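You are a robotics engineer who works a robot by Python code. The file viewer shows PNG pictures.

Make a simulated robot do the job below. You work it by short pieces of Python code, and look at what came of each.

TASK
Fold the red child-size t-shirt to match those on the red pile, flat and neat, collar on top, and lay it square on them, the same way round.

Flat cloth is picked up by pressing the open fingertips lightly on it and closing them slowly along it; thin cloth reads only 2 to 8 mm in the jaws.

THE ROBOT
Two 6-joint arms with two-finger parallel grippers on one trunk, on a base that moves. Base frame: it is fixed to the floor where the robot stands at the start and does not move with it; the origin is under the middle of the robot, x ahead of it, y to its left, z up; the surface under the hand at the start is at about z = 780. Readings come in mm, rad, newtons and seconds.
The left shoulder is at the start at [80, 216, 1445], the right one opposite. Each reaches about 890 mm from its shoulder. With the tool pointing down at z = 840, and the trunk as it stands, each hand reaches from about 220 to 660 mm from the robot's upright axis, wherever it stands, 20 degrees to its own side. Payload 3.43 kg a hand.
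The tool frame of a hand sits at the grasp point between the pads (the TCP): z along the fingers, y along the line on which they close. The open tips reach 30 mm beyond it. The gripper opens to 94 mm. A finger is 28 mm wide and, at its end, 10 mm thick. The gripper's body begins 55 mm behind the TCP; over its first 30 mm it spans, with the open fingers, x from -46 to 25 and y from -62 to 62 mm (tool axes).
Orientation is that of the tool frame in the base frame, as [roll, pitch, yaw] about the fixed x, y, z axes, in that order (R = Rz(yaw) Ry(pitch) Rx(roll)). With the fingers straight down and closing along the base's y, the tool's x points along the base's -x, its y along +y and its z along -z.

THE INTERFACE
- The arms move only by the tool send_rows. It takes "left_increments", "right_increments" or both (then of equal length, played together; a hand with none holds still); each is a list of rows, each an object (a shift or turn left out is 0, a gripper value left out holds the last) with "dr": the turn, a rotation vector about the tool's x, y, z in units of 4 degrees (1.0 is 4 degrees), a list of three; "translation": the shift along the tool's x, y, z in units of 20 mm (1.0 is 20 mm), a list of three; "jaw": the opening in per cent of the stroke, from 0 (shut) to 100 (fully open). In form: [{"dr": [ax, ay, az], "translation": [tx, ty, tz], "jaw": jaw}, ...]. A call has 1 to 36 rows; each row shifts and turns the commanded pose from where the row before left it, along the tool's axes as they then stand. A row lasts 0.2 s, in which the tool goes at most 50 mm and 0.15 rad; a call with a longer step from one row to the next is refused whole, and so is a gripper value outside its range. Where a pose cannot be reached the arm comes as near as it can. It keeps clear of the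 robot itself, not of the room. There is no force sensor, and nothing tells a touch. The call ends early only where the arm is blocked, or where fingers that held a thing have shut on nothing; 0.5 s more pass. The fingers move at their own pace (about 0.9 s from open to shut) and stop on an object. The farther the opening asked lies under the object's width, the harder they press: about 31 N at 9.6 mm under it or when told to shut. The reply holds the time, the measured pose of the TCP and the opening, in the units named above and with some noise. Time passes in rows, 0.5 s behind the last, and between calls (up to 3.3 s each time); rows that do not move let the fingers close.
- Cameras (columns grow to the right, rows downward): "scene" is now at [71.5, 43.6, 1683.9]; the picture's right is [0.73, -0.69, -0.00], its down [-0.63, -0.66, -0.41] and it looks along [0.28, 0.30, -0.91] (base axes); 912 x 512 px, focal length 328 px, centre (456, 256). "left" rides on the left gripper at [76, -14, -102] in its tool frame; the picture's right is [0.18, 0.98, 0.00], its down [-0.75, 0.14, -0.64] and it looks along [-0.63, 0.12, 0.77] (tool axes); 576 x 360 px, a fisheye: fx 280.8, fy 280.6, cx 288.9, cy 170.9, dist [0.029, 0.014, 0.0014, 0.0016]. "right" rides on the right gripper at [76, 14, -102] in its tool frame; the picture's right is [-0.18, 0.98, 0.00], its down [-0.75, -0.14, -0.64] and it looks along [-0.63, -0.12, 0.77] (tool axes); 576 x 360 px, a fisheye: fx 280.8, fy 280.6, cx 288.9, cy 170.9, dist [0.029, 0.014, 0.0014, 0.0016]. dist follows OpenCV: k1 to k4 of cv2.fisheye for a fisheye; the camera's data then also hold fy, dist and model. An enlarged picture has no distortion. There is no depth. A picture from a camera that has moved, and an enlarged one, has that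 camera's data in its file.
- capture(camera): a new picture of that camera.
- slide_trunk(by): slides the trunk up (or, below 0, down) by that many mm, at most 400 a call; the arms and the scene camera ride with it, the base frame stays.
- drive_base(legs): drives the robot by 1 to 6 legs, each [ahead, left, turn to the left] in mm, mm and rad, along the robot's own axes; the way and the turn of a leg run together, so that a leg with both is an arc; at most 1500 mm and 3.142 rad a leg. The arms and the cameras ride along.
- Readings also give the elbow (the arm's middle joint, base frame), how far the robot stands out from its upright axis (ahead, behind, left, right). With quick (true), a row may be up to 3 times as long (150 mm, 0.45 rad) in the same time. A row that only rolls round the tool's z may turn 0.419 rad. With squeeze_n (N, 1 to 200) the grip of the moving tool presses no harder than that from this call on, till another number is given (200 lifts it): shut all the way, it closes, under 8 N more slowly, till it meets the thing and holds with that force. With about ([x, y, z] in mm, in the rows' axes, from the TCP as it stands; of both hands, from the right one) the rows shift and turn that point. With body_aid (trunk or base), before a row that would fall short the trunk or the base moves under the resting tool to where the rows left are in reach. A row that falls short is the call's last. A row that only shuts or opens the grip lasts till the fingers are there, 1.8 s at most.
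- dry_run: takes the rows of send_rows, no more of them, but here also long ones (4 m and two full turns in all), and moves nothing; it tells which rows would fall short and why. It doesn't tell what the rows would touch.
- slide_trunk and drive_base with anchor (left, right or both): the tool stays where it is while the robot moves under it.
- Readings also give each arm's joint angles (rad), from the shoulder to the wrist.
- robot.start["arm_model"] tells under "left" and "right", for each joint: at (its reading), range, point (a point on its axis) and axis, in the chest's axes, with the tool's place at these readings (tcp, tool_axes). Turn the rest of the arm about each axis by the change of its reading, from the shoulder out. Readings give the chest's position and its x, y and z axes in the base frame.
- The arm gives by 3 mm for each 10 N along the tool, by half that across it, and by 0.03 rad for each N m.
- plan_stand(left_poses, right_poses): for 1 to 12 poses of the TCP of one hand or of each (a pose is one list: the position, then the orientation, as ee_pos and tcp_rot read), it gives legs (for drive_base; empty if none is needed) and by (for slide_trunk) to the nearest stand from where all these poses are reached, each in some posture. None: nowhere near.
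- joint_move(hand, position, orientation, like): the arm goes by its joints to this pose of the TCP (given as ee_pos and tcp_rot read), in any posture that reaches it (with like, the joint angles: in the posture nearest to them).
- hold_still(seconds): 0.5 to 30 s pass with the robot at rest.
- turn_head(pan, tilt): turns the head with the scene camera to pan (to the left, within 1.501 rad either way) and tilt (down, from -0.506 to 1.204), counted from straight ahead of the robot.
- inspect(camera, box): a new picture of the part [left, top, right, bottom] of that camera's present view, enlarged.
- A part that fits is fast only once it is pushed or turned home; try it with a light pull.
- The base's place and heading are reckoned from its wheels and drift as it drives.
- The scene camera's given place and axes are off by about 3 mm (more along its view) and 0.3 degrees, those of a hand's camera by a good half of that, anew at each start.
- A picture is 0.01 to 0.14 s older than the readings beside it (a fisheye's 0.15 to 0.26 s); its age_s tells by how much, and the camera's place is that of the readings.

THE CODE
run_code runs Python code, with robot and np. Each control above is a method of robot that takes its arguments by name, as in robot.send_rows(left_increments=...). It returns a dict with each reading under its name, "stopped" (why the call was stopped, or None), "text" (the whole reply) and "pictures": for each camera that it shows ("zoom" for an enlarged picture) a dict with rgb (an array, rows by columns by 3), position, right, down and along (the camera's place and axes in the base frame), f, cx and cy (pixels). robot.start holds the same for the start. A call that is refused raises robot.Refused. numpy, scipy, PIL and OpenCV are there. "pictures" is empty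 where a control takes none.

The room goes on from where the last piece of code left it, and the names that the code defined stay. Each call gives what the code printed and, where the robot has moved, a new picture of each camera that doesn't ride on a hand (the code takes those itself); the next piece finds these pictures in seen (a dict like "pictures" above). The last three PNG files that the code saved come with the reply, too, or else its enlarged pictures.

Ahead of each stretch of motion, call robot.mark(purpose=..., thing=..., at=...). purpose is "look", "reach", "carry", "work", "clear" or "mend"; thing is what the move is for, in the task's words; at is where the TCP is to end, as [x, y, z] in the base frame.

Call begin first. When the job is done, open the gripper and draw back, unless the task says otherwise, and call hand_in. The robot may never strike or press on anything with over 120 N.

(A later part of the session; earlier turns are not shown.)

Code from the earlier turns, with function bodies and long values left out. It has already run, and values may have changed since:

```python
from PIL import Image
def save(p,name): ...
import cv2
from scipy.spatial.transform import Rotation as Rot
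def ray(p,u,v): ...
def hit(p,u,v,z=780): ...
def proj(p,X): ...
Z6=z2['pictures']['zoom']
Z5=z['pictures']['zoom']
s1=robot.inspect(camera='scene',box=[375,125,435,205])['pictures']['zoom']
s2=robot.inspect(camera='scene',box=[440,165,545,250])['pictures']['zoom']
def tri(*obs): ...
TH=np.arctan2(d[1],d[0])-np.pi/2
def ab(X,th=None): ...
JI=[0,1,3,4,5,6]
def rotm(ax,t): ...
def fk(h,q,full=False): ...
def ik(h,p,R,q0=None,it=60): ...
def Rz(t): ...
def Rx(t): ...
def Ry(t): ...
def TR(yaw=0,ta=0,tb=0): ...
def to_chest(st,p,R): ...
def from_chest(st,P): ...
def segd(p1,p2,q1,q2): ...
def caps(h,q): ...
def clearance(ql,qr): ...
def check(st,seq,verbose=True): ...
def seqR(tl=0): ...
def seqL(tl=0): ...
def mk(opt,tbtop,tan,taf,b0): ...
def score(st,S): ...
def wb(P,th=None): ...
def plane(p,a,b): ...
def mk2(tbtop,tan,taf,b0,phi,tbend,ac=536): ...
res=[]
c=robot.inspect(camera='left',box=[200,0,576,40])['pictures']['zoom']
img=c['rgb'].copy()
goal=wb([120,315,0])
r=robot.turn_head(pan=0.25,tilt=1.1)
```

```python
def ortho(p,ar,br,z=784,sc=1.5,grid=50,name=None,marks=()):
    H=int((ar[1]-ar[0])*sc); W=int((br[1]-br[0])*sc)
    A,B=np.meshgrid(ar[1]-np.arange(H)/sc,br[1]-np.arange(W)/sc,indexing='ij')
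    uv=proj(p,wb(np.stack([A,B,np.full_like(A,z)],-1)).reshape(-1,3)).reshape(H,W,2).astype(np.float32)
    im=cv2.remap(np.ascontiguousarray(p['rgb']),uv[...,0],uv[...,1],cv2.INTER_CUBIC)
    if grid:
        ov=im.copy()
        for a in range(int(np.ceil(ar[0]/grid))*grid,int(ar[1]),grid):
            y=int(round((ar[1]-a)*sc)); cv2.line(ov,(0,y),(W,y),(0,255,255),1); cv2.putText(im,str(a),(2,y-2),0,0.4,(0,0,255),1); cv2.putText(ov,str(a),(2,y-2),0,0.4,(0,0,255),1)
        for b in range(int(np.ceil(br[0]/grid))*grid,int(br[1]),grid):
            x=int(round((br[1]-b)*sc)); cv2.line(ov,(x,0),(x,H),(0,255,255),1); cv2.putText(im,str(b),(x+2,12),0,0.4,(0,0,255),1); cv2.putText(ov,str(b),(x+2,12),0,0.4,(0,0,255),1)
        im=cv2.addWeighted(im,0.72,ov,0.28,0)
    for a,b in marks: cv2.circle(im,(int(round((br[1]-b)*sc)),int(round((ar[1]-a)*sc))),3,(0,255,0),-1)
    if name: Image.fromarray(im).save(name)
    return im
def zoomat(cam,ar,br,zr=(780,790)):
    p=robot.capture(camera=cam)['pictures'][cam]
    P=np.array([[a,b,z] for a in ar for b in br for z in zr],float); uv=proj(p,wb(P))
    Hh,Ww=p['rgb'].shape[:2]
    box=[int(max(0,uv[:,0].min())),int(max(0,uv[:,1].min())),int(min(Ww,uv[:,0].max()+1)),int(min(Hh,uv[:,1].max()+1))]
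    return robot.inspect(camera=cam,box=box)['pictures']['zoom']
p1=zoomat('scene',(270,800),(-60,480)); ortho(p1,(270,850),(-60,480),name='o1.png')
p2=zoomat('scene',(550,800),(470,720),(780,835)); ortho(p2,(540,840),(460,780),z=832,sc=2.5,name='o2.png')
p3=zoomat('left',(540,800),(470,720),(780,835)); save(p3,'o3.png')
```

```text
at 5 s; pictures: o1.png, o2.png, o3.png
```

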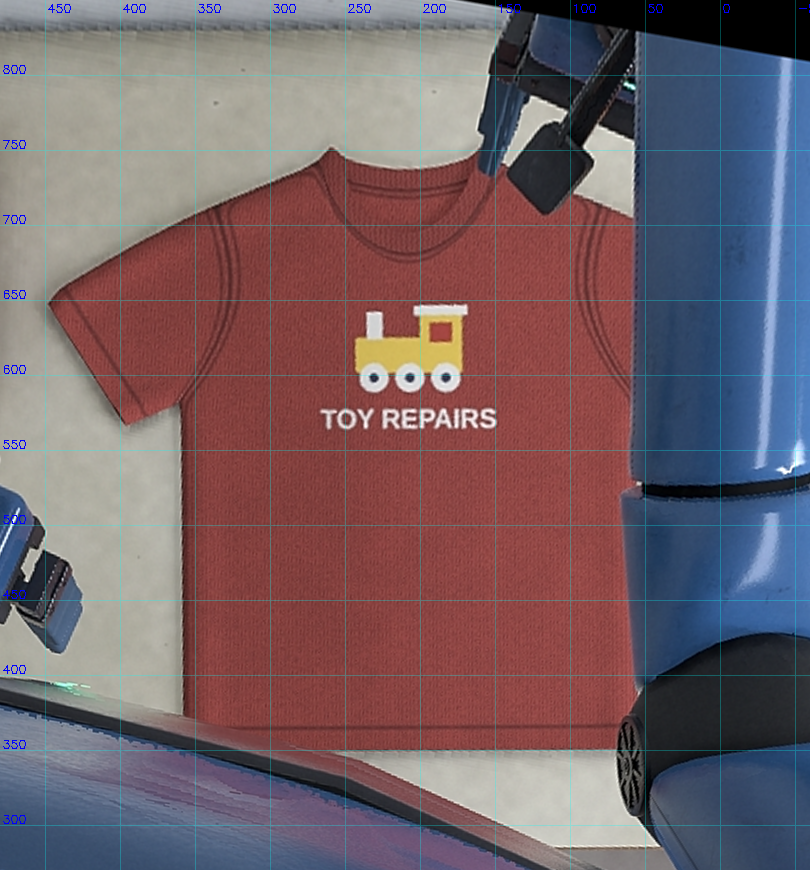

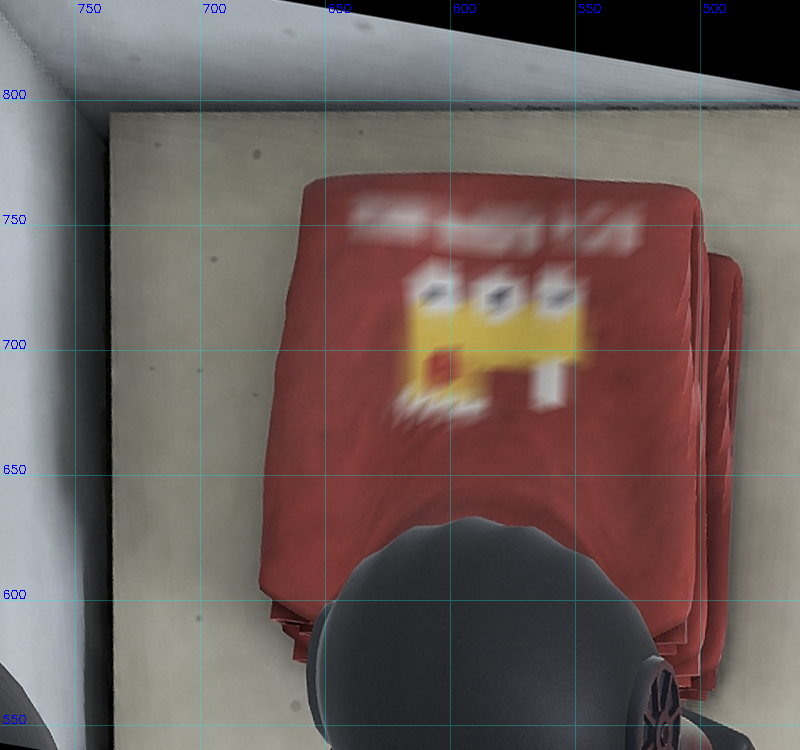

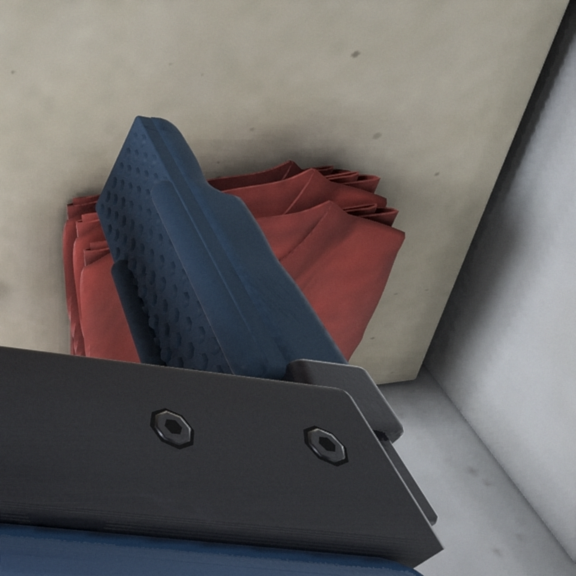

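```python
def opx(p,ar,br,z,sc,x,y):
    return tuple(proj(p,wb([ar[1]-y/sc,br[1]-x/sc,z])))
o=lambda x,y: opx(p2,(540,840),(460,780),832,2.5,x,y)
for n,obs in dict(nearL=[(p2,*o(260,589)),(p3,404,233)],nearR=[(p2,*o(686,622)),(p3,85,266),(Z5,255,243)],farR=[(p2,*o(696,190)),(s1,398,97),(Z5,146,406)],farL=[(p2,*o(306,184)),(Z5,412,381)],collarL=[(p3,328,201),(Z5,572,183)],wheel=[(p2,*o(561,298)),(Z5,262,368)],corner=[(p2,*o(110,113)),(p3,416,379)]).items():
    X,e=tri(*obs); print(n,ab(X).round(1),e)
o1=lambda x,y: opx(p1,(270,850),(-60,480),784,1.5,x,y)
for n,obs in dict(wheel=[(p1,*o1(409,378)),(s2,253,299)],slL=[(p1,*o1(49,304)),(s1,410,351),(Z5,60,258)],slLb=[(p1,*o1(127,425)),(s1,429,502),(Z5,8,187)]).items():
    X,e=tri(*obs); print(n,ab(X).round(1),e)
p4=robot.inspect(camera='scene',box=[290,228,372,305])
p5=zoomat('right',(640,770),(0,300),(780,790))
```

```text
nearL [604.6 674.8 832.5] [1.0, 1.0]
nearR [592.3 505.1 829.9] [1.0, 0.9, 1.0]
farR [763.1 503.1 832.8] [1.7, 1.6, 1.0]
farL [762.3 656.4 836.6] [1.4, 1.4]
collarL [568.7 627.  837.9] [1.2, 1.2]
wheel [718.3 553.6 837.1] [0.6, 0.6]
corner [833.3 764.2 776.1] [0.9, 0.9]
wheel [595.8 207.8 789.2] [0.0, 0.0]
slL [648.2 448.7 782.8] [1.1, 1.7, 0.8]
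slLb [564.8 396.2 787.7] [1.4, 1.4, 1.0]
at 5 s; pictures: 026_zoom.png, 028_zoom.png
```

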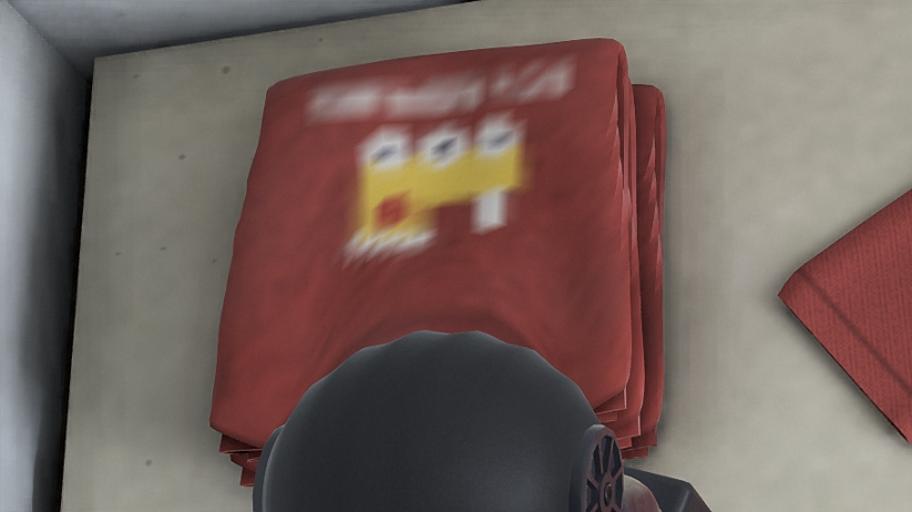

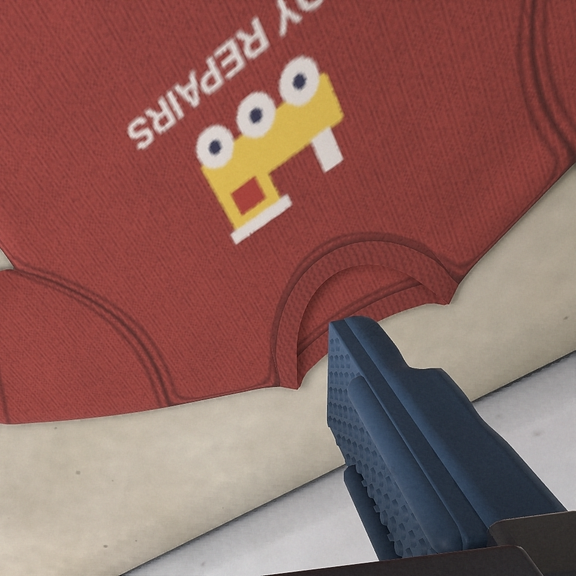

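```python
from scipy.interpolate import PchipInterpolator
from scipy.spatial.transform import Slerp
HS=('left','right'); CMD={}; LAST={}
def meas(r,h):
    return ab(np.array(r[h+'_ee_pos'],float)), Rz(-TH)@Rot.from_euler('xyz',r[h+'_tcp_rot']).as_matrix()
def sync(r,hs=HS):
    LAST['r']=r
    for h in hs:
        p,R=meas(r,h); CMD[h]=[p,R,CMD[h][2] if h in CMD else 94.]
def stand(r=None):
    r=r or LAST['r']; c=ab(np.array(r['chest position'],float)); x=r['chest axes'][0]
    return (c[0],c[1],np.degrees(np.arctan2(x[1],x[0])-TH),c[2])
def path(h,wps,N):
    # wps: (row index, pos, R, jaw mm); smooth through all
    p0,R0_,j0=CMD[h]; ts=[0]+[w[0] for w in wps]; Ps=[p0]; Rs=[R0_]; Js=[j0]
    for w in wps:
        Ps.append(Ps[-1] if w[1] is None else np.array(w[1],float)); Rs.append(Rs[-1] if w[2] is None else w[2]); Js.append(Js[-1] if w[3] is None else w[3])
    V=[Rot.from_matrix(R@R0_.T).as_rotvec() for R in Rs]
    Y=np.c_[np.array(Ps),np.array(V)]
    from scipy.interpolate import CubicHermiteSpline
    if len(ts)>2: D=PchipInterpolator(ts,Y).derivative()(ts)
    else: D=np.zeros_like(Y)
    D[0]=0; D[-1]=0
    f=CubicHermiteSpline(ts,Y,D); out=[]
    for k in range(1,N+1):
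        t=min(k,ts[-1]); y=f(t); out.append([y[:3],Rot.from_rotvec(y[3:]).as_matrix()@R0_,float(np.interp(t,ts,Js))])
    return out
def rows_of(h,tr):
    p,R,j=CMD[h]; rows=[]
    for p2_,R2,j2 in tr:
        t=R.T@(p2_-p); dr=Rot.from_matrix(R.T@R2).as_rotvec()
        rows.append(dict(translation=(t/20).tolist(),dr=(np.degrees(dr)/4).tolist(),jaw=float(np.clip(j2/94*100,0,100)))); p,R=p2_,R2
    return rows
def plan(**w):
    N=max(x[-1][0] for x in w.values()); return {h:path(h,w[h],N) for h in w}
def verify(T,st=None,every=3):
    st=st or stand(); q={h:np.array(LAST['r'][h+'_joint angles'])[JI] for h in HS}; N=len(next(iter(T.values())))
    for k in range(N):
        s='%2d'%k
        for h in HS:
            p,R,j=T[h][k] if h in T else CMD[h]
            q[h],e,mg=ik(h,*to_chest(st,p,R),q[h]); P=fk(h,q[h],True)[2]
            s+=' | %s %s e%.0f m%.2f(j%d) w%.2f ez%.0f'%(h[0],p.round().astype(int).tolist(),e,mg.min(),mg.argmin(),q[h][4],P[2][2]+st[3])
        if k%every==0 or k==N-1: print(s,'clr %.0f'%clearance(q['left'],q['right']))
    for h in T:
        rw=rows_of(h,T[h]); print(h,'max step mm %.0f rad %.3f'%(max(np.linalg.norm(x['translation'])*20 for x in rw),max(np.radians(np.linalg.norm(x['dr'])*4) for x in rw)))
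def dry(T):
    print(robot.dry_run(**{h+'_increments':rows_of(h,T[h]) for h in T})['text'])
def report(r):
    for h in HS:
        p,R=meas(r,h); print(h,'at',p.round(1),'err',(p-CMD[h][0]).round(1),'rot err deg',np.degrees(Rot.from_matrix(R@CMD[h][1].T).as_rotvec()).round(1),'gap',r[h+'_finger_gap'])
    print('t',r['t'],'stopped',r['stopped'],'stand',np.round(stand(r),1))
def go(T,**kw):
    r=robot.send_rows(**{h+'_increments':rows_of(h,T[h]) for h in T},**kw)
    for h in T: CMD[h]=list(T[h][-1])
    LAST['r']=r; report(r)
    if r['stopped']: print(r['text'])
    return r
def mark(purpose,thing,p): robot.mark(purpose=purpose,thing=thing,at=wb(p).round().tolist())
sync(r); print(CMD,stand())
sv={h:list(CMD[h]) for h in HS}
for h in HS: CMD[h][0]=CMD[h][0]-[0,0,65]
st=np.array(stand())-[0,0,0,65]
def approach():
    return plan(left=[(7,(560,400,905),TR(-12),75),(13,(690,170,875),TR(),52),(17,(708,124,835),TR(),48)],right=[(9,(390,110,890),TR(-3),60),(15,(367,124,835),TR(),48)])
verify(approach(),st,2)
for h in HS: CMD[h]=sv[h]
```

```text
{'left': [array([407.18889946, 454.47482896, 992.1       ]), array([[-9.12288158e-01,  4.09526330e-01,  4.30141085e-03],
       [ 4.09529385e-01,  9.12296908e-01, -1.85154180e-04],
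       [-3.99998933e-03,  1.59264018e-03, -9.99990732e-01]]), 94.0], 'right': [array([ 594.71658956,  135.51084127, 1029.6       ]), array([[-9.12293632e-01,  4.09533370e-01,  1.65776789e-03],
       [ 4.09531842e-01,  9.12295047e-01, -1.19068498e-03],
       [-1.99999867e-03, -4.07345584e-04, -9.99997917e-01]]), 94.0]} (np.float64(120.72600761384889), np.float64(313.6774156448323), np.float64(-24.220898508837756), np.float64(1444.5))
Traceback (most recent call last):
  File "code17", line 67, in <module>
    verify(approach(),st,2)
    ~~~~~~^^^^^^^^^^^^^^^^^
  File "code17", line 38, in verify
    st=st or stand(); q={h:np.array(LAST['r'][h+'_joint angles'])[JI] for h in HS}; N=len(next(iter(T.values())))
       ^^^^^^^^^^^^^
ValueError: The truth value of an array with more than one element is ambiguous. Use a.any() or a.all()
at 5 s; pictures: none, as the robot has not moved
```

```python
def verify(T,st=None,every=3):
    if st is None: st=stand()
    q={h:np.array(LAST['r'][h+'_joint angles'])[JI] for h in HS}; N=len(next(iter(T.values())))
    for k in range(N):
        s='%2d'%k
        for h in HS:
            p,R,j=T[h][k] if h in T else CMD[h]
            q[h],e,mg=ik(h,*to_chest(st,p,R),q[h]); P=fk(h,q[h],True)[2]
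            s+=' | %s %s e%.0f m%.2f(j%d) w%.2f ez%.0f'%(h[0],p.round().astype(int).tolist(),e,mg.min(),mg.argmin(),q[h][4],P[2][2]+st[3])
        if k%every==0 or k==N-1: print(s,'clr %.0f'%clearance(q['left'],q['right']))
    for h in T:
        rw=rows_of(h,T[h]); print(h,'max step mm %.0f rad %.3f'%(max(np.linalg.norm(x['translation'])*20 for x in rw),max(np.radians(np.linalg.norm(x['dr'])*4) for x in rw)))
verify(approach(),st,2)
for h in HS: CMD[h]=sv[h]
```

```text
0 | l [413, 453, 926] e0 m0.05(j2) w-1.90 ez1063 | r [588, 135, 963] e2 m0.00(j4) w-2.01 ez1065 clr 225
 2 | l [451, 443, 921] e0 m0.06(j4) w-1.95 ez1042 | r [546, 129, 951] e10 m0.00(j4) w-2.01 ez1045 clr 201
 4 | l [508, 424, 913] e0 m0.02(j4) w-1.99 ez1023 | r [483, 121, 932] e11 m0.00(j4) w-2.01 ez1024 clr 163
 6 | l [560, 400, 905] e0 m0.02(j4) w-1.99 ez1016 | r [423, 113, 910] e0 m0.01(j4) w-2.00 ez1016 clr 178
 8 | l [610, 336, 897] e0 m0.06(j4) w-1.95 ez1019 | r [390, 110, 890] e0 m0.07(j4) w-1.94 ez1016 clr 185
10 | l [660, 239, 887] e0 m0.16(j4) w-1.85 ez1040 | r [378, 114, 868] e0 m0.15(j4) w-1.86 ez1018 clr 146
12 | l [690, 170, 875] e0 m0.29(j4) w-1.72 ez1070 | r [370, 120, 845] e0 m0.22(j4) w-1.79 ez1019 clr 123
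14 | l [703, 138, 852] e0 m0.43(j4) w-1.58 ez1091 | r [367, 124, 835] e0 m0.26(j4) w-1.75 ez1019 clr 117
16 | l [708, 124, 835] e0 m0.53(j4) w-1.48 ez1106 | r [367, 124, 835] e0 m0.26(j4) w-1.75 ez1019 clr 115
left max step mm 55 rad 0.046
right max step mm 34 rad 0.058
at 5 s; pictures: none, as the robot has not moved
```

```python
mark('reach','red child-size t-shirt',[708,124,809])
r=robot.slide_trunk(by=-65); sync(r); report(r)
T=plan(left=[(7,(540,385,888),TR(-12),75),(15,(685,175,868),TR(),52),(20,(708,124,835),TR(),48)],right=[(5,(540,129,905),TR(-15),80),(12,(400,120,862),TR(-2),55),(18,(367,124,835),TR(),48)])
verify(T,every=4)
r=go(T)
pl=zoomat('left',(640,770),(40,210)); pr=zoomat('right',(300,430),(40,210))
save(pl,'pl.png'); save(pr,'pr.png')
```

```text
left at [407.6 454.4 927.5] err [0. 0. 0.] rot err deg [0. 0. 0.] gap 94.1
right at [595.2 135.3 965.3] err [0. 0. 0.] rot err deg [0. 0. 0.] gap 94.1
t 6.0 stopped None stand [ 120.8  313.5  -24.2 1379.6]
 0 | l [413, 452, 926] e0 m0.05(j2) w-1.90 ez1063 | r [592, 135, 960] e0 m0.01(j4) w-2.00 ez1066 clr 225
 4 | l [495, 413, 899] e0 m0.07(j4) w-1.93 ez1026 | r [540, 129, 905] e0 m0.09(j4) w-1.91 ez1038 clr 154
 8 | l [581, 341, 882] e0 m0.09(j4) w-1.91 ez1016 | r [453, 123, 878] e0 m0.11(j4) w-1.89 ez1017 clr 119
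12 | l [661, 218, 874] e0 m0.21(j4) w-1.80 ez1044 | r [392, 120, 856] e0 m0.18(j4) w-1.83 ez1017 clr 123
16 | l [698, 147, 854] e0 m0.40(j4) w-1.61 ez1084 | r [368, 124, 836] e0 m0.25(j4) w-1.76 ez1019 clr 117
19 | l [708, 124, 835] e0 m0.53(j4) w-1.48 ez1106 | r [367, 124, 835] e0 m0.26(j4) w-1.75 ez1020 clr 115
left max step mm 38 rad 0.040
right max step mm 25 rad 0.042
left at [706.3 123.7 833.9] err [-1.7 -0.3 -1.1] rot err deg [ 0.3 -0.1  0.1] gap 49.0
right at [366.3 123.6 834.6] err [-0.7 -0.4 -0.4] rot err deg [-0.1 -0.1  0.1] gap 46.9
t 10.2 stopped None stand [ 120.8  313.3  -24.2 1379.6]
at 10 s; pictures: scene, pl.png, pr.png
```

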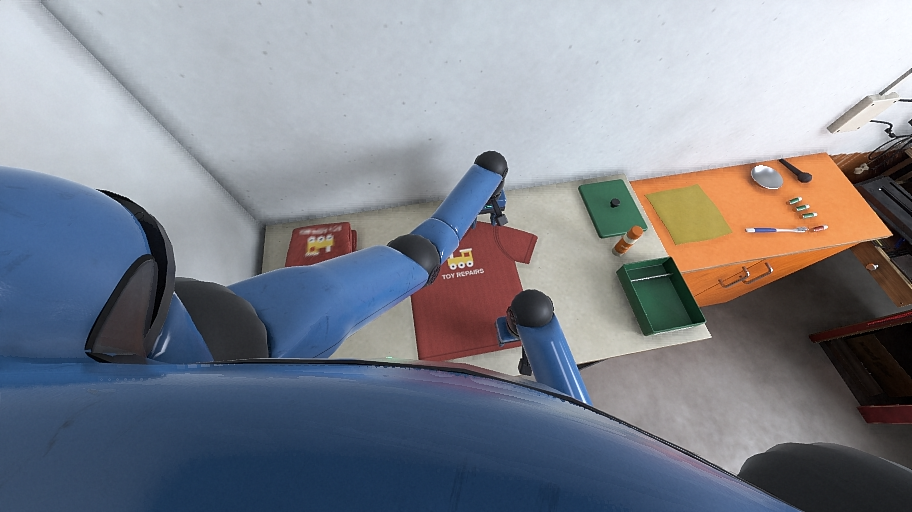

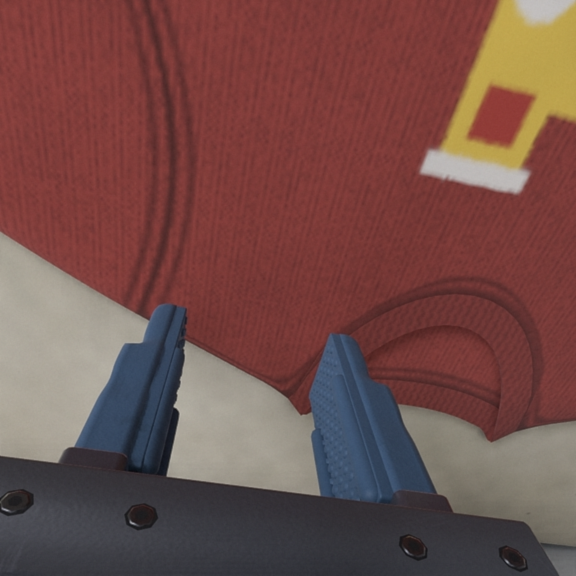

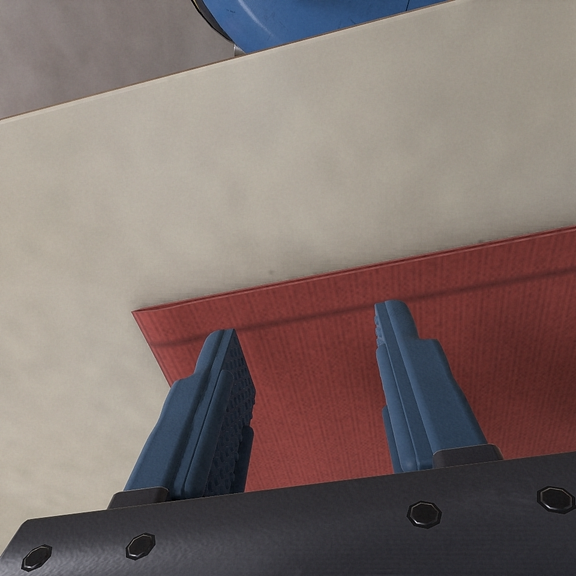

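```python
for n,obs in dict(colR=[(pl,305,415),(p5,299,390)],colL=[(pl,493,442),(p5,453,304)],cab=[(pl,420,175),(p5,234,245)],hemR=[(pr,132,311),(Z6,26,300)]).items():
    X,e=tri(*obs); print(n,ab(X).round(1),e)
for zz in (783,786): print([ab(hit(pl,*uv,zz)).round(1).tolist() for uv in [(305,415),(493,442)]],ab(hit(pr,132,311,zz)).round(1),ab(hit(pr,575,228,zz)).round(1))
print('edge',ab(hit(pr,0,120,780)).round(1),ab(hit(pr,440,3,780)).round(1))
a1=ortho(pl,(640,770),(40,280),z=785,sc=3,grid=20,marks=[(706+s*14,124+t*24) for s in(-1,1) for t in (-1,1)])
a2=ortho(pr,(310,420),(40,280),z=785,sc=3,grid=20,marks=[(366+s*14,124+t*24) for s in(-1,1) for t in (-1,1)])
Image.fromarray(np.vstack([a1,a2])).save('o1.png')
```

```text
colR [749.1 158.  782.6] [0.4, 0.4]
colL [751.9 262.2 778. ] [0.0, 0.0]
cab [643.2 167.6 782.3] [1.4, 1.4]
hemR [337.9  66.8 808.2] [0.1, 0.1]
[[748.4, 158.0, 783.0], [748.0, 257.4, 783.0]] [347.4  52.9 783. ] [346.8 220.5 783. ]
[[746.1, 157.0, 786.0], [745.7, 254.5, 786.0]] [346.3  54.6 786. ] [345.7 218.9 786. ]
edge [282.4  40.1 780. ] [281.3 173.8 780. ]
at 10 s; pictures: o1.png
```

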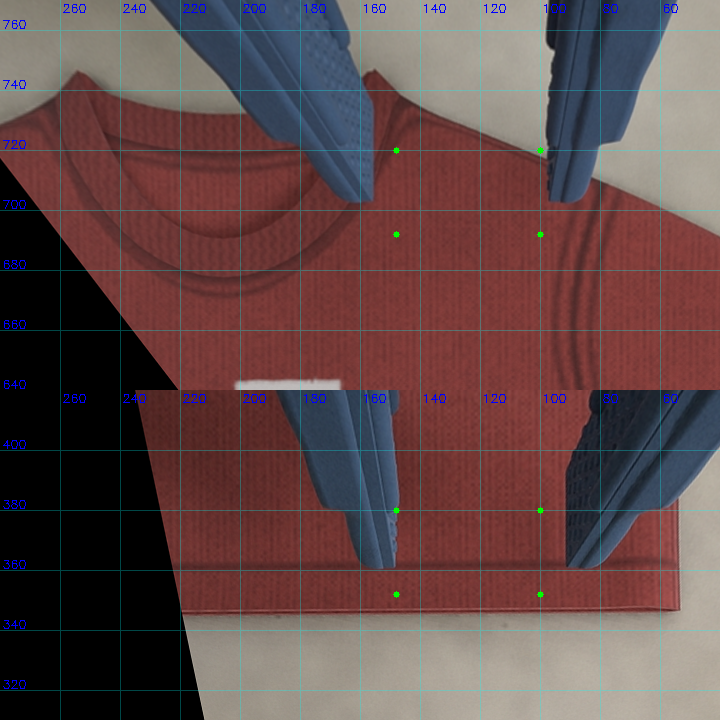

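```python
T=plan(left=[(4,(709,123,815),None,None),(7,(709,123,810),None,None)],right=[(4,(366,122.5,815),None,None),(7,(366,122.5,809.5),None,None)])
r=go(T)
def hands(name='h.png',box=(130,20,450,220)):
    ims=[robot.inspect(camera=h,box=list(box))['pictures']['zoom'] for h in HS]
    Image.fromarray(np.hstack([i['rgb'] for i in ims])).save(name); return ims
H=hands()
```

```text
left at [708.4 121.9 812. ] err [-0.6 -1.1  2. ] rot err deg [ 0.2 -0.3  0. ] gap 47.9
right at [365.5 122.8 812.4] err [-0.5  0.3  2.9] rot err deg [-0.1 -0.2  0.1] gap 46.9
t 12.0 stopped None stand [ 119.2  314.   -24.2 1379.8]
at 12 s; pictures: scene, h.png
```

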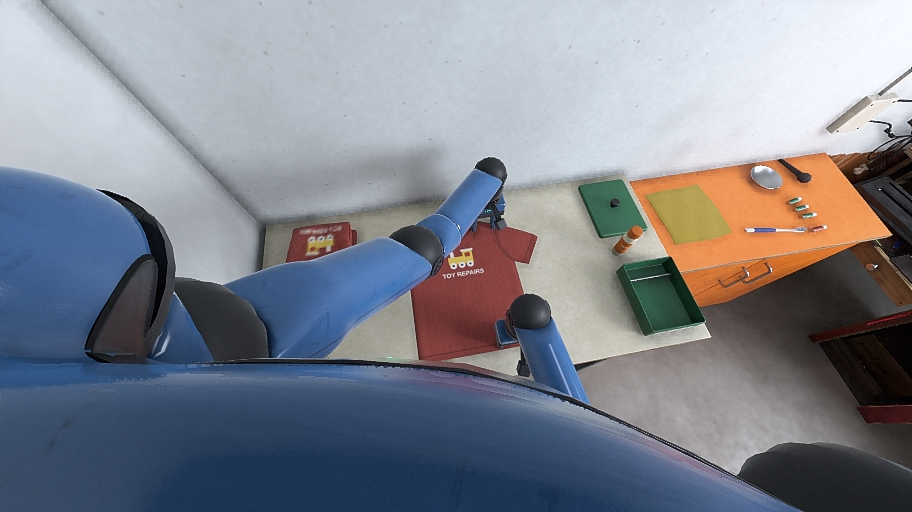

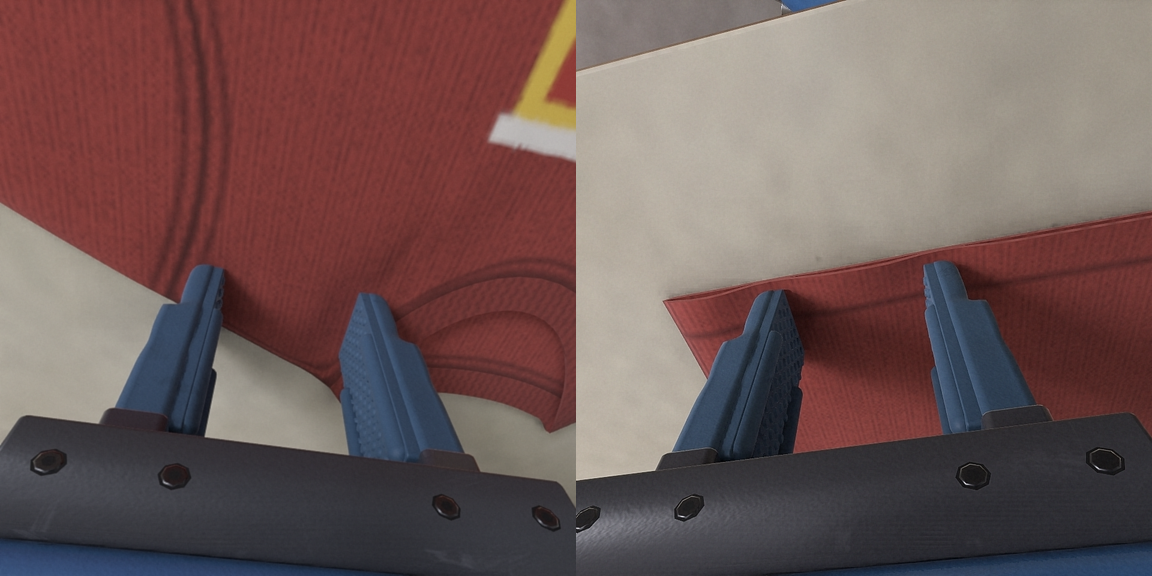

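```python
mark('work','red child-size t-shirt',[709,123,811])
def closing(hs,j0,dz=0.5,step=4.5):
    js=list(np.arange(j0-step,11.9,-step))+[0,0,0]
    return {h:[[CMD[h][0]+[0,0,dz*min(1,(i+1)/3)],CMD[h][1],float(j)] for i,j in enumerate(js)] for h in hs}
r=go(closing(HS,48,0.7))
H=hands()
```

```text
left at [708.2 122.5 812.3] err [-0.8 -0.5  1.6] rot err deg [ 0.1 -0.2 -0.1] gap 4.5
right at [366.  122.7 812.5] err [0.  0.2 2.3] rot err deg [0.  0.1 0. ] gap 4.2
t 26.5 stopped None stand [ 119.8  314.   -24.2 1379.6]
at 27 s; pictures: scene, h.png
```

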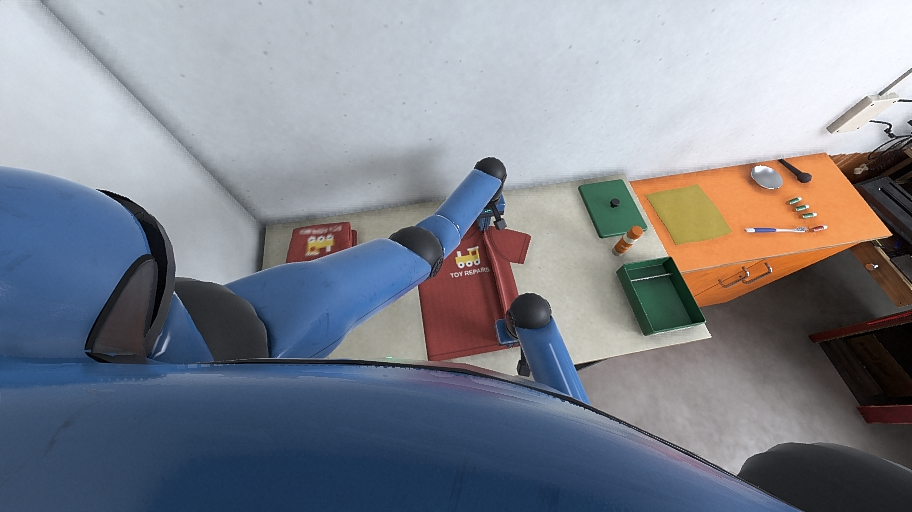

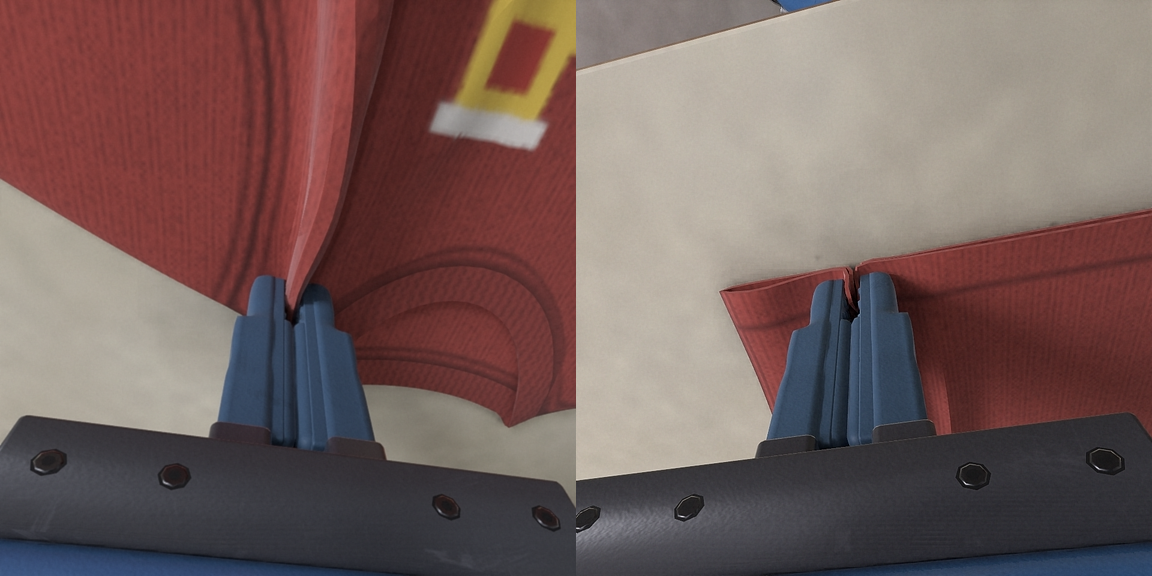

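```python
pz=zoomat('right',(335,375),(85,160),(780,810)); save(pz,'pz.png')
sv={h:list(CMD[h]) for h in HS}
for h in HS: CMD[h][0]=CMD[h][0]+[0,0,125]
st=np.array(stand())+[0,0,0,125]
def tcp(tip,R,d=22): return np.array(tip,float)-R[:,2]*d
def flipwp(L,af=709,an=366):
    W={'left':[],'right':[]}
    for k,bb,zz,tb,tan,da in L:
        Rl=TR(0,0,-tb); Rr=TR(0,tan,-tb)
        W['left'].append((k,tcp((af+da,bb,zz),Rl),Rl,None)); W['right'].append((k,tcp((an+da-1,bb,zz),Rr),Rr,None))
    return W
up=[(6,75,1000,25,5,-3),(13,-50,1095,52,10,-8),(19,-110,1120,60,10,-10)]
T=plan(**flipwp(up)); verify(T,st,2)
for h in HS: CMD[h]=list(T[h][-1])
dn=[(7,-40,1075,60,10,-10),(14,70,985,56,8,-10),(21,185,885,50,3,-10),(29,270,812,45,0,-10)]
T2=plan(**flipwp(dn)); verify(T2,st,3)
for h in HS: CMD[h]=sv[h]
```

```text
0 | l [709, 121, 940] e0 m0.63(j4) w-1.38 ez1238 | r [366, 121, 940] e0 m0.32(j4) w-1.68 ez1145 clr 122
 2 | l [708, 111, 968] e0 m0.58(j4) w-1.43 ez1219 | r [364, 110, 968] e0 m0.24(j4) w-1.76 ez1145 clr 110
 4 | l [707, 94, 1004] e0 m0.56(j4) w-1.45 ez1206 | r [361, 93, 1004] e0 m0.14(j4) w-1.87 ez1146 clr 101
 6 | l [705, 73, 1034] e0 m0.59(j4) w-1.42 ez1202 | r [359, 73, 1034] e0 m0.08(j4) w-1.93 ez1146 clr 101
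 8 | l [704, 38, 1064] e0 m0.66(j4) w-1.35 ez1205 | r [357, 38, 1064] e0 m0.09(j4) w-1.92 ez1148 clr 110
10 | l [702, -1, 1091] e0 m0.76(j4) w-1.25 ez1212 | r [355, -1, 1090] e0 m0.15(j4) w-1.85 ez1150 clr 123
12 | l [701, -33, 1109] e0 m0.84(j4) w-1.16 ez1220 | r [353, -33, 1108] e0 m0.24(j4) w-1.77 ez1152 clr 134
14 | l [700, -59, 1119] e0 m0.92(j4) w-1.09 ez1228 | r [352, -59, 1119] e0 m0.26(j2) w-1.69 ez1153 clr 142
16 | l [699, -81, 1128] e0 m0.99(j4) w-1.02 ez1238 | r [351, -82, 1128] e0 m0.26(j2) w-1.61 ez1154 clr 149
18 | l [699, -91, 1131] e0 m0.96(j2) w-0.99 ez1243 | r [351, -91, 1131] e0 m0.26(j2) w-1.58 ez1154 clr 153
left max step mm 24 rad 0.095
right max step mm 24 rad 0.097
 0 | l [699, -89, 1130] e0 m0.96(j2) w-1.00 ez1241 | r [351, -89, 1129] e0 m0.26(j2) w-1.59 ez1154 clr 152
 3 | l [699, -60, 1112] e0 m0.98(j4) w-1.02 ez1224 | r [351, -61, 1112] e0 m0.31(j2) w-1.66 ez1155 clr 140
 6 | l [699, -21, 1086] e0 m0.95(j4) w-1.05 ez1206 | r [351, -21, 1086] e0 m0.23(j4) w-1.78 ez1153 clr 122
 9 | l [699, 22, 1053] e0 m0.93(j4) w-1.08 ez1191 | r [351, 22, 1052] e0 m0.12(j4) w-1.89 ez1149 clr 102
12 | l [699, 72, 1011] e0 m0.89(j4) w-1.11 ez1180 | r [352, 72, 1011] e0 m0.04(j4) w-1.97 ez1144 clr 80
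15 | l [699, 122, 969] e0 m0.87(j4) w-1.14 ez1173 | r [352, 122, 969] e0 m0.00(j4) w-2.01 ez1141 clr 64
18 | l [699, 173, 924] e0 m0.86(j4) w-1.15 ez1171 | r [353, 173, 924] e0 m0.02(j4) w-1.99 ez1142 clr 59
21 | l [699, 215, 888] e0 m0.84(j2) w-1.14 ez1173 | r [354, 215, 888] e0 m0.09(j4) w-1.91 ez1150 clr 71
24 | l [699, 256, 852] e0 m0.66(j2) w-1.11 ez1180 | r [355, 256, 852] e0 m0.23(j4) w-1.77 ez1167 clr 97
27 | l [699, 283, 829] e0 m0.46(j2) w-1.06 ez1192 | r [355, 283, 829] e0 m0.39(j2) w-1.58 ez1200 clr 114
28 | l [699, 286, 828] e0 m0.44(j2) w-1.06 ez1194 | r [355, 286, 828] e0 m0.32(j2) w-1.55 ez1207 clr 115
left max step mm 23 rad 0.016
right max step mm 23 rad 0.022
at 27 s; pictures: pz.png
```

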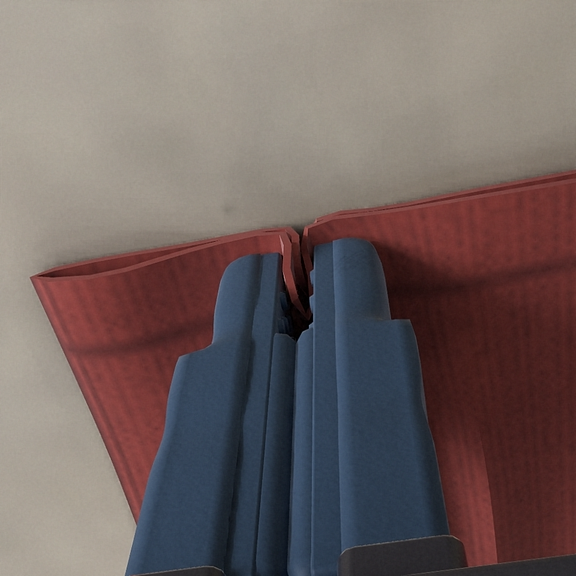

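```python
z0=stand()[3]
mark('work','red child-size t-shirt',[699,-91,1131])
r=robot.slide_trunk(by=122); LAST['r']=r
dz=stand()[3]-z0
for h in HS: CMD[h][0]=CMD[h][0]+[0,0,dz]
report(r)
H=hands(box=(60,0,520,240))
```

```text
left at [708.6 122.5 931.1] err [-0.4 -0.5 -1.1] rot err deg [ 0.2 -0.  -0.1] gap 4.5
right at [365.7 122.3 931.3] err [-0.3 -0.2 -0.4] rot err deg [0.  0.1 0. ] gap 4.2
t 28.5 stopped None stand [ 121.   313.2  -24.2 1501.1]
at 29 s; pictures: scene, h.png
```

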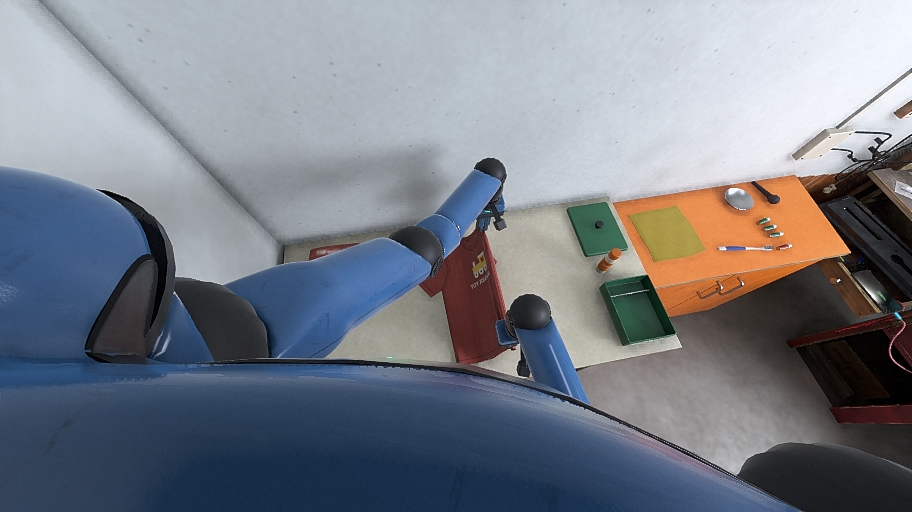

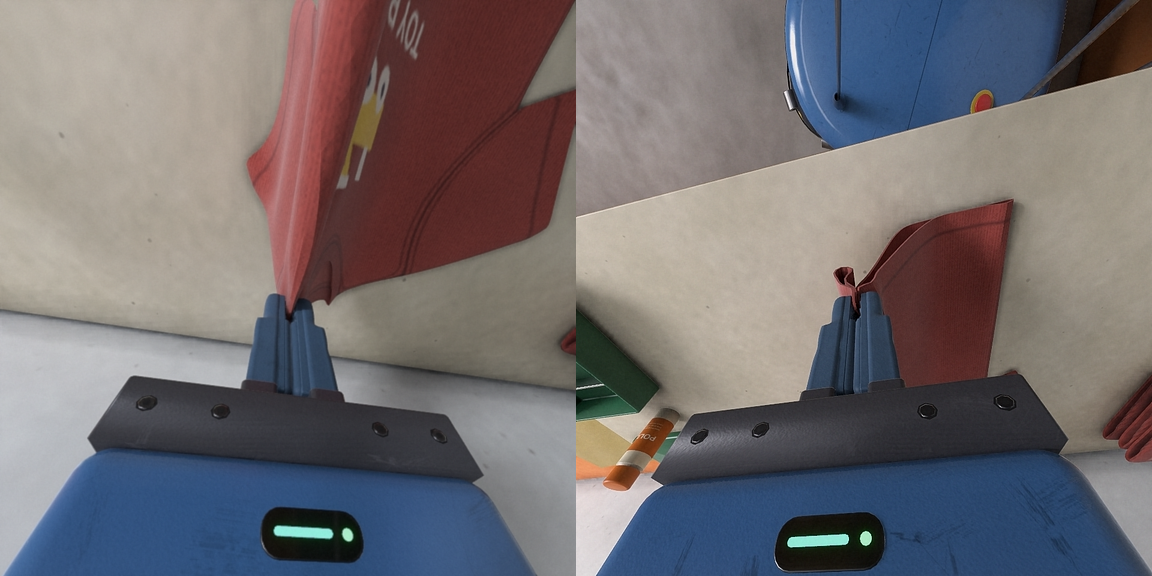

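```python
up=[(6,78,1000,25,6,-3),(14,-50,1092,52,12,-8),(23,-110,1116,60,12,-10)]
T=plan(**flipwp(up)); verify(T,every=6)
r=go(T)
H=hands(box=(0,0,576,240))
ps=zoomat('scene',(300,760),(-160,0),(780,1120)); save(ps,'ps.png')
```

```text
0 | l [709, 122, 937] e0 m0.62(j4) w-1.39 ez1232 | r [366, 121, 936] e0 m0.32(j4) w-1.68 ez1142 clr 122
 6 | l [705, 77, 1033] e0 m0.57(j4) w-1.44 ez1197 | r [359, 77, 1033] e0 m0.09(j4) w-1.92 ez1143 clr 102
12 | l [701, -21, 1100] e0 m0.81(j4) w-1.20 ez1212 | r [353, -22, 1100] e0 m0.24(j4) w-1.77 ez1151 clr 136
18 | l [700, -76, 1122] e0 m0.97(j4) w-1.04 ez1231 | r [351, -76, 1122] e0 m0.24(j2) w-1.59 ez1153 clr 153
22 | l [699, -91, 1127] e0 m0.97(j2) w-0.99 ez1238 | r [350, -91, 1127] e0 m0.24(j2) w-1.54 ez1154 clr 158
left max step mm 22 rad 0.096
right max step mm 22 rad 0.099
left at [ 698.   -91.1 1125.9] err [-1.  -0.1 -1.1] rot err deg [ 0.2 -0.  -0.3] gap 4.2
right at [ 350.3  -91.5 1126.3] err [-0.1 -0.1 -0.5] rot err deg [-0.2 -0.1  0.2] gap 4.2
t 34.2 stopped None stand [ 120.8  313.4  -24.2 1501.1]
at 36 s; pictures: scene, h.png, ps.png
```

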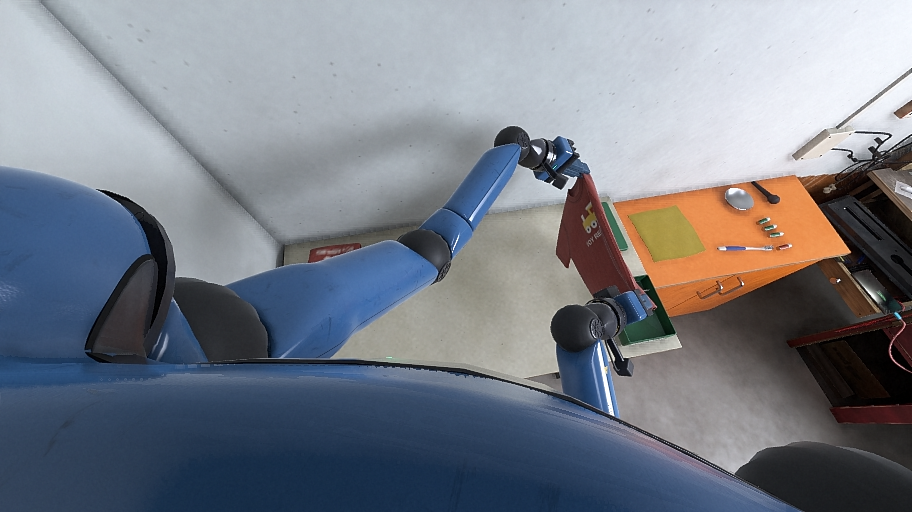

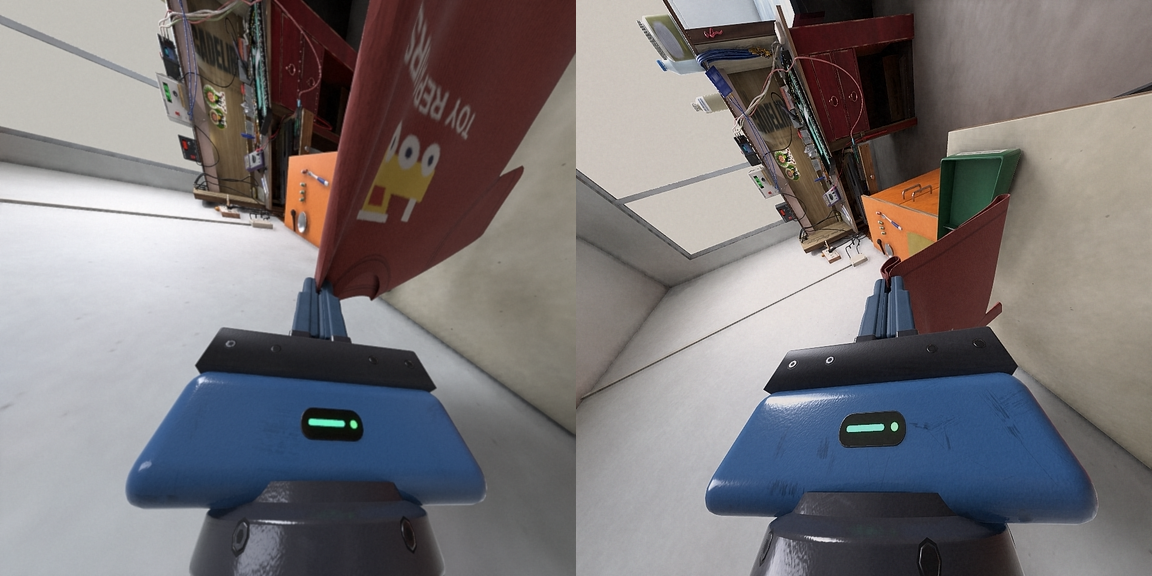

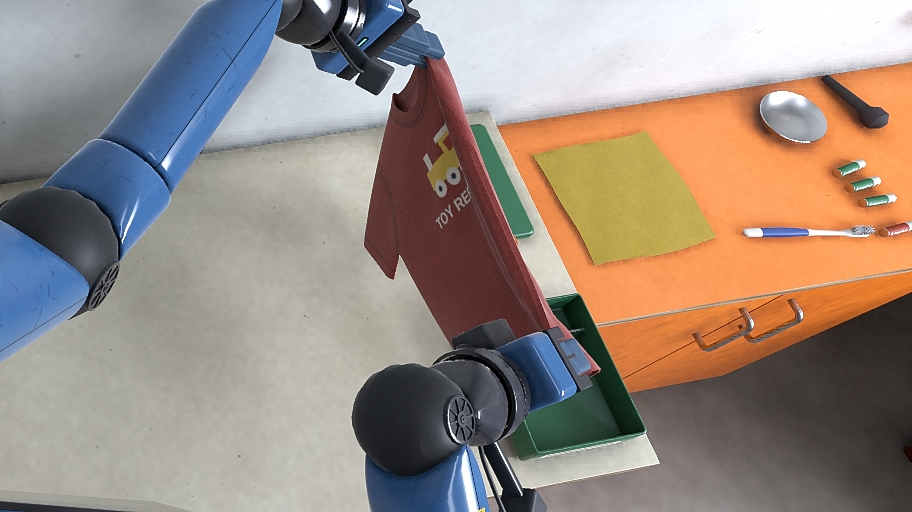

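```python
dn=[(7,-40,1076,60,14,-10),(14,75,988,58,16,-10),(21,190,890,54,10,-10),(26,255,830,51,3,-10),(31,290,805,50,0,-10)]
T=plan(**flipwp(dn)); verify(T,every=3); dry(T)
```

```text
0 | l [699, -89, 1126] e0 m0.97(j2) w-1.00 ez1236 | r [350, -89, 1126] e0 m0.25(j2) w-1.54 ez1154 clr 158
 3 | l [699, -61, 1110] e0 m0.98(j4) w-1.03 ez1220 | r [350, -61, 1110] e0 m0.29(j2) w-1.61 ez1155 clr 148
 6 | l [699, -21, 1087] e0 m0.94(j4) w-1.06 ez1201 | r [350, -22, 1087] e0 m0.29(j4) w-1.72 ez1155 clr 133
 9 | l [699, 24, 1055] e0 m0.91(j4) w-1.09 ez1186 | r [349, 24, 1054] e0 m0.18(j4) w-1.83 ez1151 clr 116
12 | l [699, 77, 1013] e0 m0.88(j4) w-1.12 ez1173 | r [349, 76, 1013] e0 m0.09(j4) w-1.91 ez1144 clr 97
15 | l [699, 127, 972] e0 m0.85(j4) w-1.15 ez1167 | r [349, 126, 972] e0 m0.04(j4) w-1.96 ez1138 clr 81
18 | l [699, 177, 930] e0 m0.83(j4) w-1.17 ez1165 | r [350, 177, 929] e0 m0.03(j4) w-1.97 ez1138 clr 73
21 | l [699, 222, 890] e0 m0.83(j2) w-1.17 ez1168 | r [352, 222, 890] e0 m0.09(j4) w-1.92 ez1146 clr 85
24 | l [699, 262, 852] e0 m0.60(j2) w-1.14 ez1179 | r [353, 262, 852] e0 m0.23(j4) w-1.78 ez1171 clr 112
27 | l [699, 291, 830] e0 m0.28(j2) w-1.08 ez1203 | r [354, 291, 830] e16 m0.00(j2) w-1.49 ez1239 clr 122
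30 | l [699, 307, 819] e6 m0.00(j2) w-0.97 ez1250 | r [355, 307, 819] e33 m0.00(j2) w-1.49 ez1241 clr 157
left max step mm 23 rad 0.012
right max step mm 23 rad 0.031
left hand would fall short: row 29, 31 (row 29: the arm is stretched; short by 5.0 mm and 0.0 rad; the last pose is in reach with the trunk moved by -100.0 mm; with body_aid the robot looks for a place from which the rows are in reach)
right hand would fall short: row 13, 14, 15, 16, 17, 18, 19, 20, 21, 22, 23, 24, 25, 26, 27, 28, 29, 30 (row 13: the arm would meet the robot's body; short by 17.0 mm and 0.0 rad; no clear posture reaches the last pose from here; it does with the base -141.0 mm ahead and 141.0 to the left and the trunk moved by -150.0; with body_aid the robot looks for a place from which the rows are in reach)
at 39 s; pictures: scene
```

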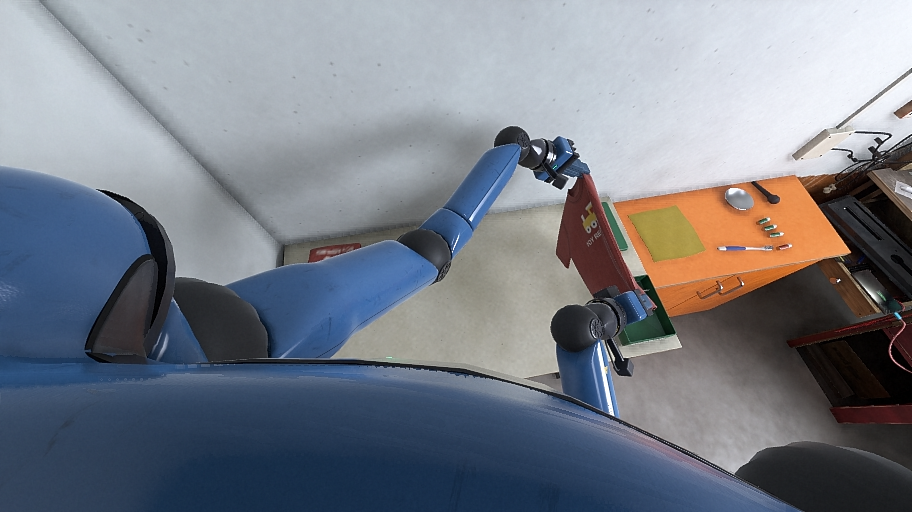

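```python
def qs(T,h,st=None):
    st=stand() if st is None else st
    q=np.array(LAST['r'][h+'_joint angles'])[JI]; out=[]
    for p,R,j in T[h]:
        q,e,mg=ik(h,*to_chest(st,p,R),q); out.append(np.r_[q,e])
    return np.array(out)
print(qs(T,'right')[9:16].round(2))
print(robot.dry_run(right_increments=rows_of('right',T['right']))['text'])
for nm,dn in dict(
 A=[(7,-45,1076,52,16,-10),(14,55,988,42,22,-10),(21,160,890,35,16,-10),(28,235,806,32,6,-10)],
 B=[(7,-45,1076,52,16,10),(14,55,988,42,20,30),(21,160,890,35,12,40),(28,235,806,32,0,40)],
 ).items():
    Tx=plan(**flipwp(dn)); print(nm); print(qs(Tx,'right')[::3].round(2)); dry(Tx)
```

```text
[[-0.95 -0.38  2.08 -1.07 -1.83  0.15  0.  ]
 [-1.01 -0.36  2.02 -1.06 -1.86  0.21  0.  ]
 [-1.07 -0.33  1.96 -1.04 -1.89  0.28  0.  ]
 [-1.13 -0.3   1.9  -1.02 -1.91  0.34  0.  ]
 [-1.18 -0.27  1.83 -0.99 -1.93  0.4   0.  ]
 [-1.22 -0.23  1.77 -0.96 -1.95  0.46  0.  ]
 [-1.25 -0.19  1.69 -0.93 -1.96  0.52  0.  ]]
right hand would fall short: row 13, 14, 15, 16, 17, 18, 19, 20, 21, 22, 23, 24, 25, 26, 27, 28, 29, 30 (row 13: the arm would meet the robot's body; short by 17.0 mm and 0.0 rad; no clear posture reaches the last pose from here; it does with the base -141.0 mm ahead and 141.0 to the left and the trunk moved by -150.0; with body_aid the robot looks for a place from which the rows are in reach)
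A
[[-0.42 -0.41  2.32 -1.01 -1.54 -0.3   0.02]
 [-0.51 -0.43  2.32 -0.97 -1.59 -0.22  0.  ]
 [-0.65 -0.45  2.3  -0.93 -1.64 -0.08  0.  ]
 [-0.8  -0.47  2.24 -0.88 -1.65  0.1   0.  ]
 [-0.97 -0.45  2.13 -0.83 -1.65  0.31  0.  ]
 [-1.11 -0.39  1.98 -0.77 -1.69  0.49  0.  ]
 [-1.2  -0.28  1.8  -0.68 -1.71  0.64  0.  ]
 [-1.26 -0.16  1.59 -0.59 -1.69  0.76  0.  ]
 [-1.29 -0.01  1.31 -0.49 -1.64  0.87  0.  ]
 [-1.3   0.09  1.13 -0.43 -1.59  0.92  0.  ]]
right hand would fall short: row 16, 17, 18, 19, 20, 21, 22, 23, 24, 25, 26, 27, 28 (row 16: the arm would meet the robot's body; short by 10.0 mm and 0.017 rad; no clear posture reaches the last pose from here; it does with the base -71.0 mm ahead and 71.0 to the left; it does with the tool turned by [0.454, 0.244, 0.052] rad about the base axes; with body_aid the robot looks for a place from which the rows are in reach)
B
[[-0.42 -0.4   2.32 -1.01 -1.54 -0.3   0.02]
 [-0.51 -0.4   2.3  -0.97 -1.59 -0.23  0.  ]
 [-0.63 -0.39  2.26 -0.93 -1.63 -0.11  0.  ]
 [-0.75 -0.37  2.18 -0.88 -1.65  0.04  0.  ]
 [-0.88 -0.34  2.06 -0.82 -1.65  0.22  0.  ]
 [-0.98 -0.27  1.9  -0.76 -1.66  0.38  0.  ]
 [-1.06 -0.15  1.7  -0.67 -1.69  0.52  0.  ]
 [-1.12 -0.03  1.47 -0.58 -1.68  0.64  0.  ]
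 [-1.15  0.14  1.13 -0.46 -1.62  0.76  0.01]
 [-1.16  0.26  0.9  -0.4  -1.55  0.83  0.  ]]
left hand would fall short: row 26, 27 (row 26: the arm is stretched; short by 16.0 mm and 0.0 rad; the last pose is in reach with the trunk moved by -100.0 mm; with body_aid the robot looks for a place from which the rows are in reach)
right hand would fall short: row 20, 21, 22, 23, 24, 25, 26, 27, 28 (row 20: the arm would meet the robot's body; short by 16.0 mm and 0.017 rad; no clear posture reaches the last pose from here; it does with the base 0.0 mm ahead and 100.0 to the left; it does with the tool turned by [0.471, 0.209, 0.0] rad about the base axes; with body_aid the robot looks for a place from which the rows are in reach)
at 43 s; pictures: scene
```

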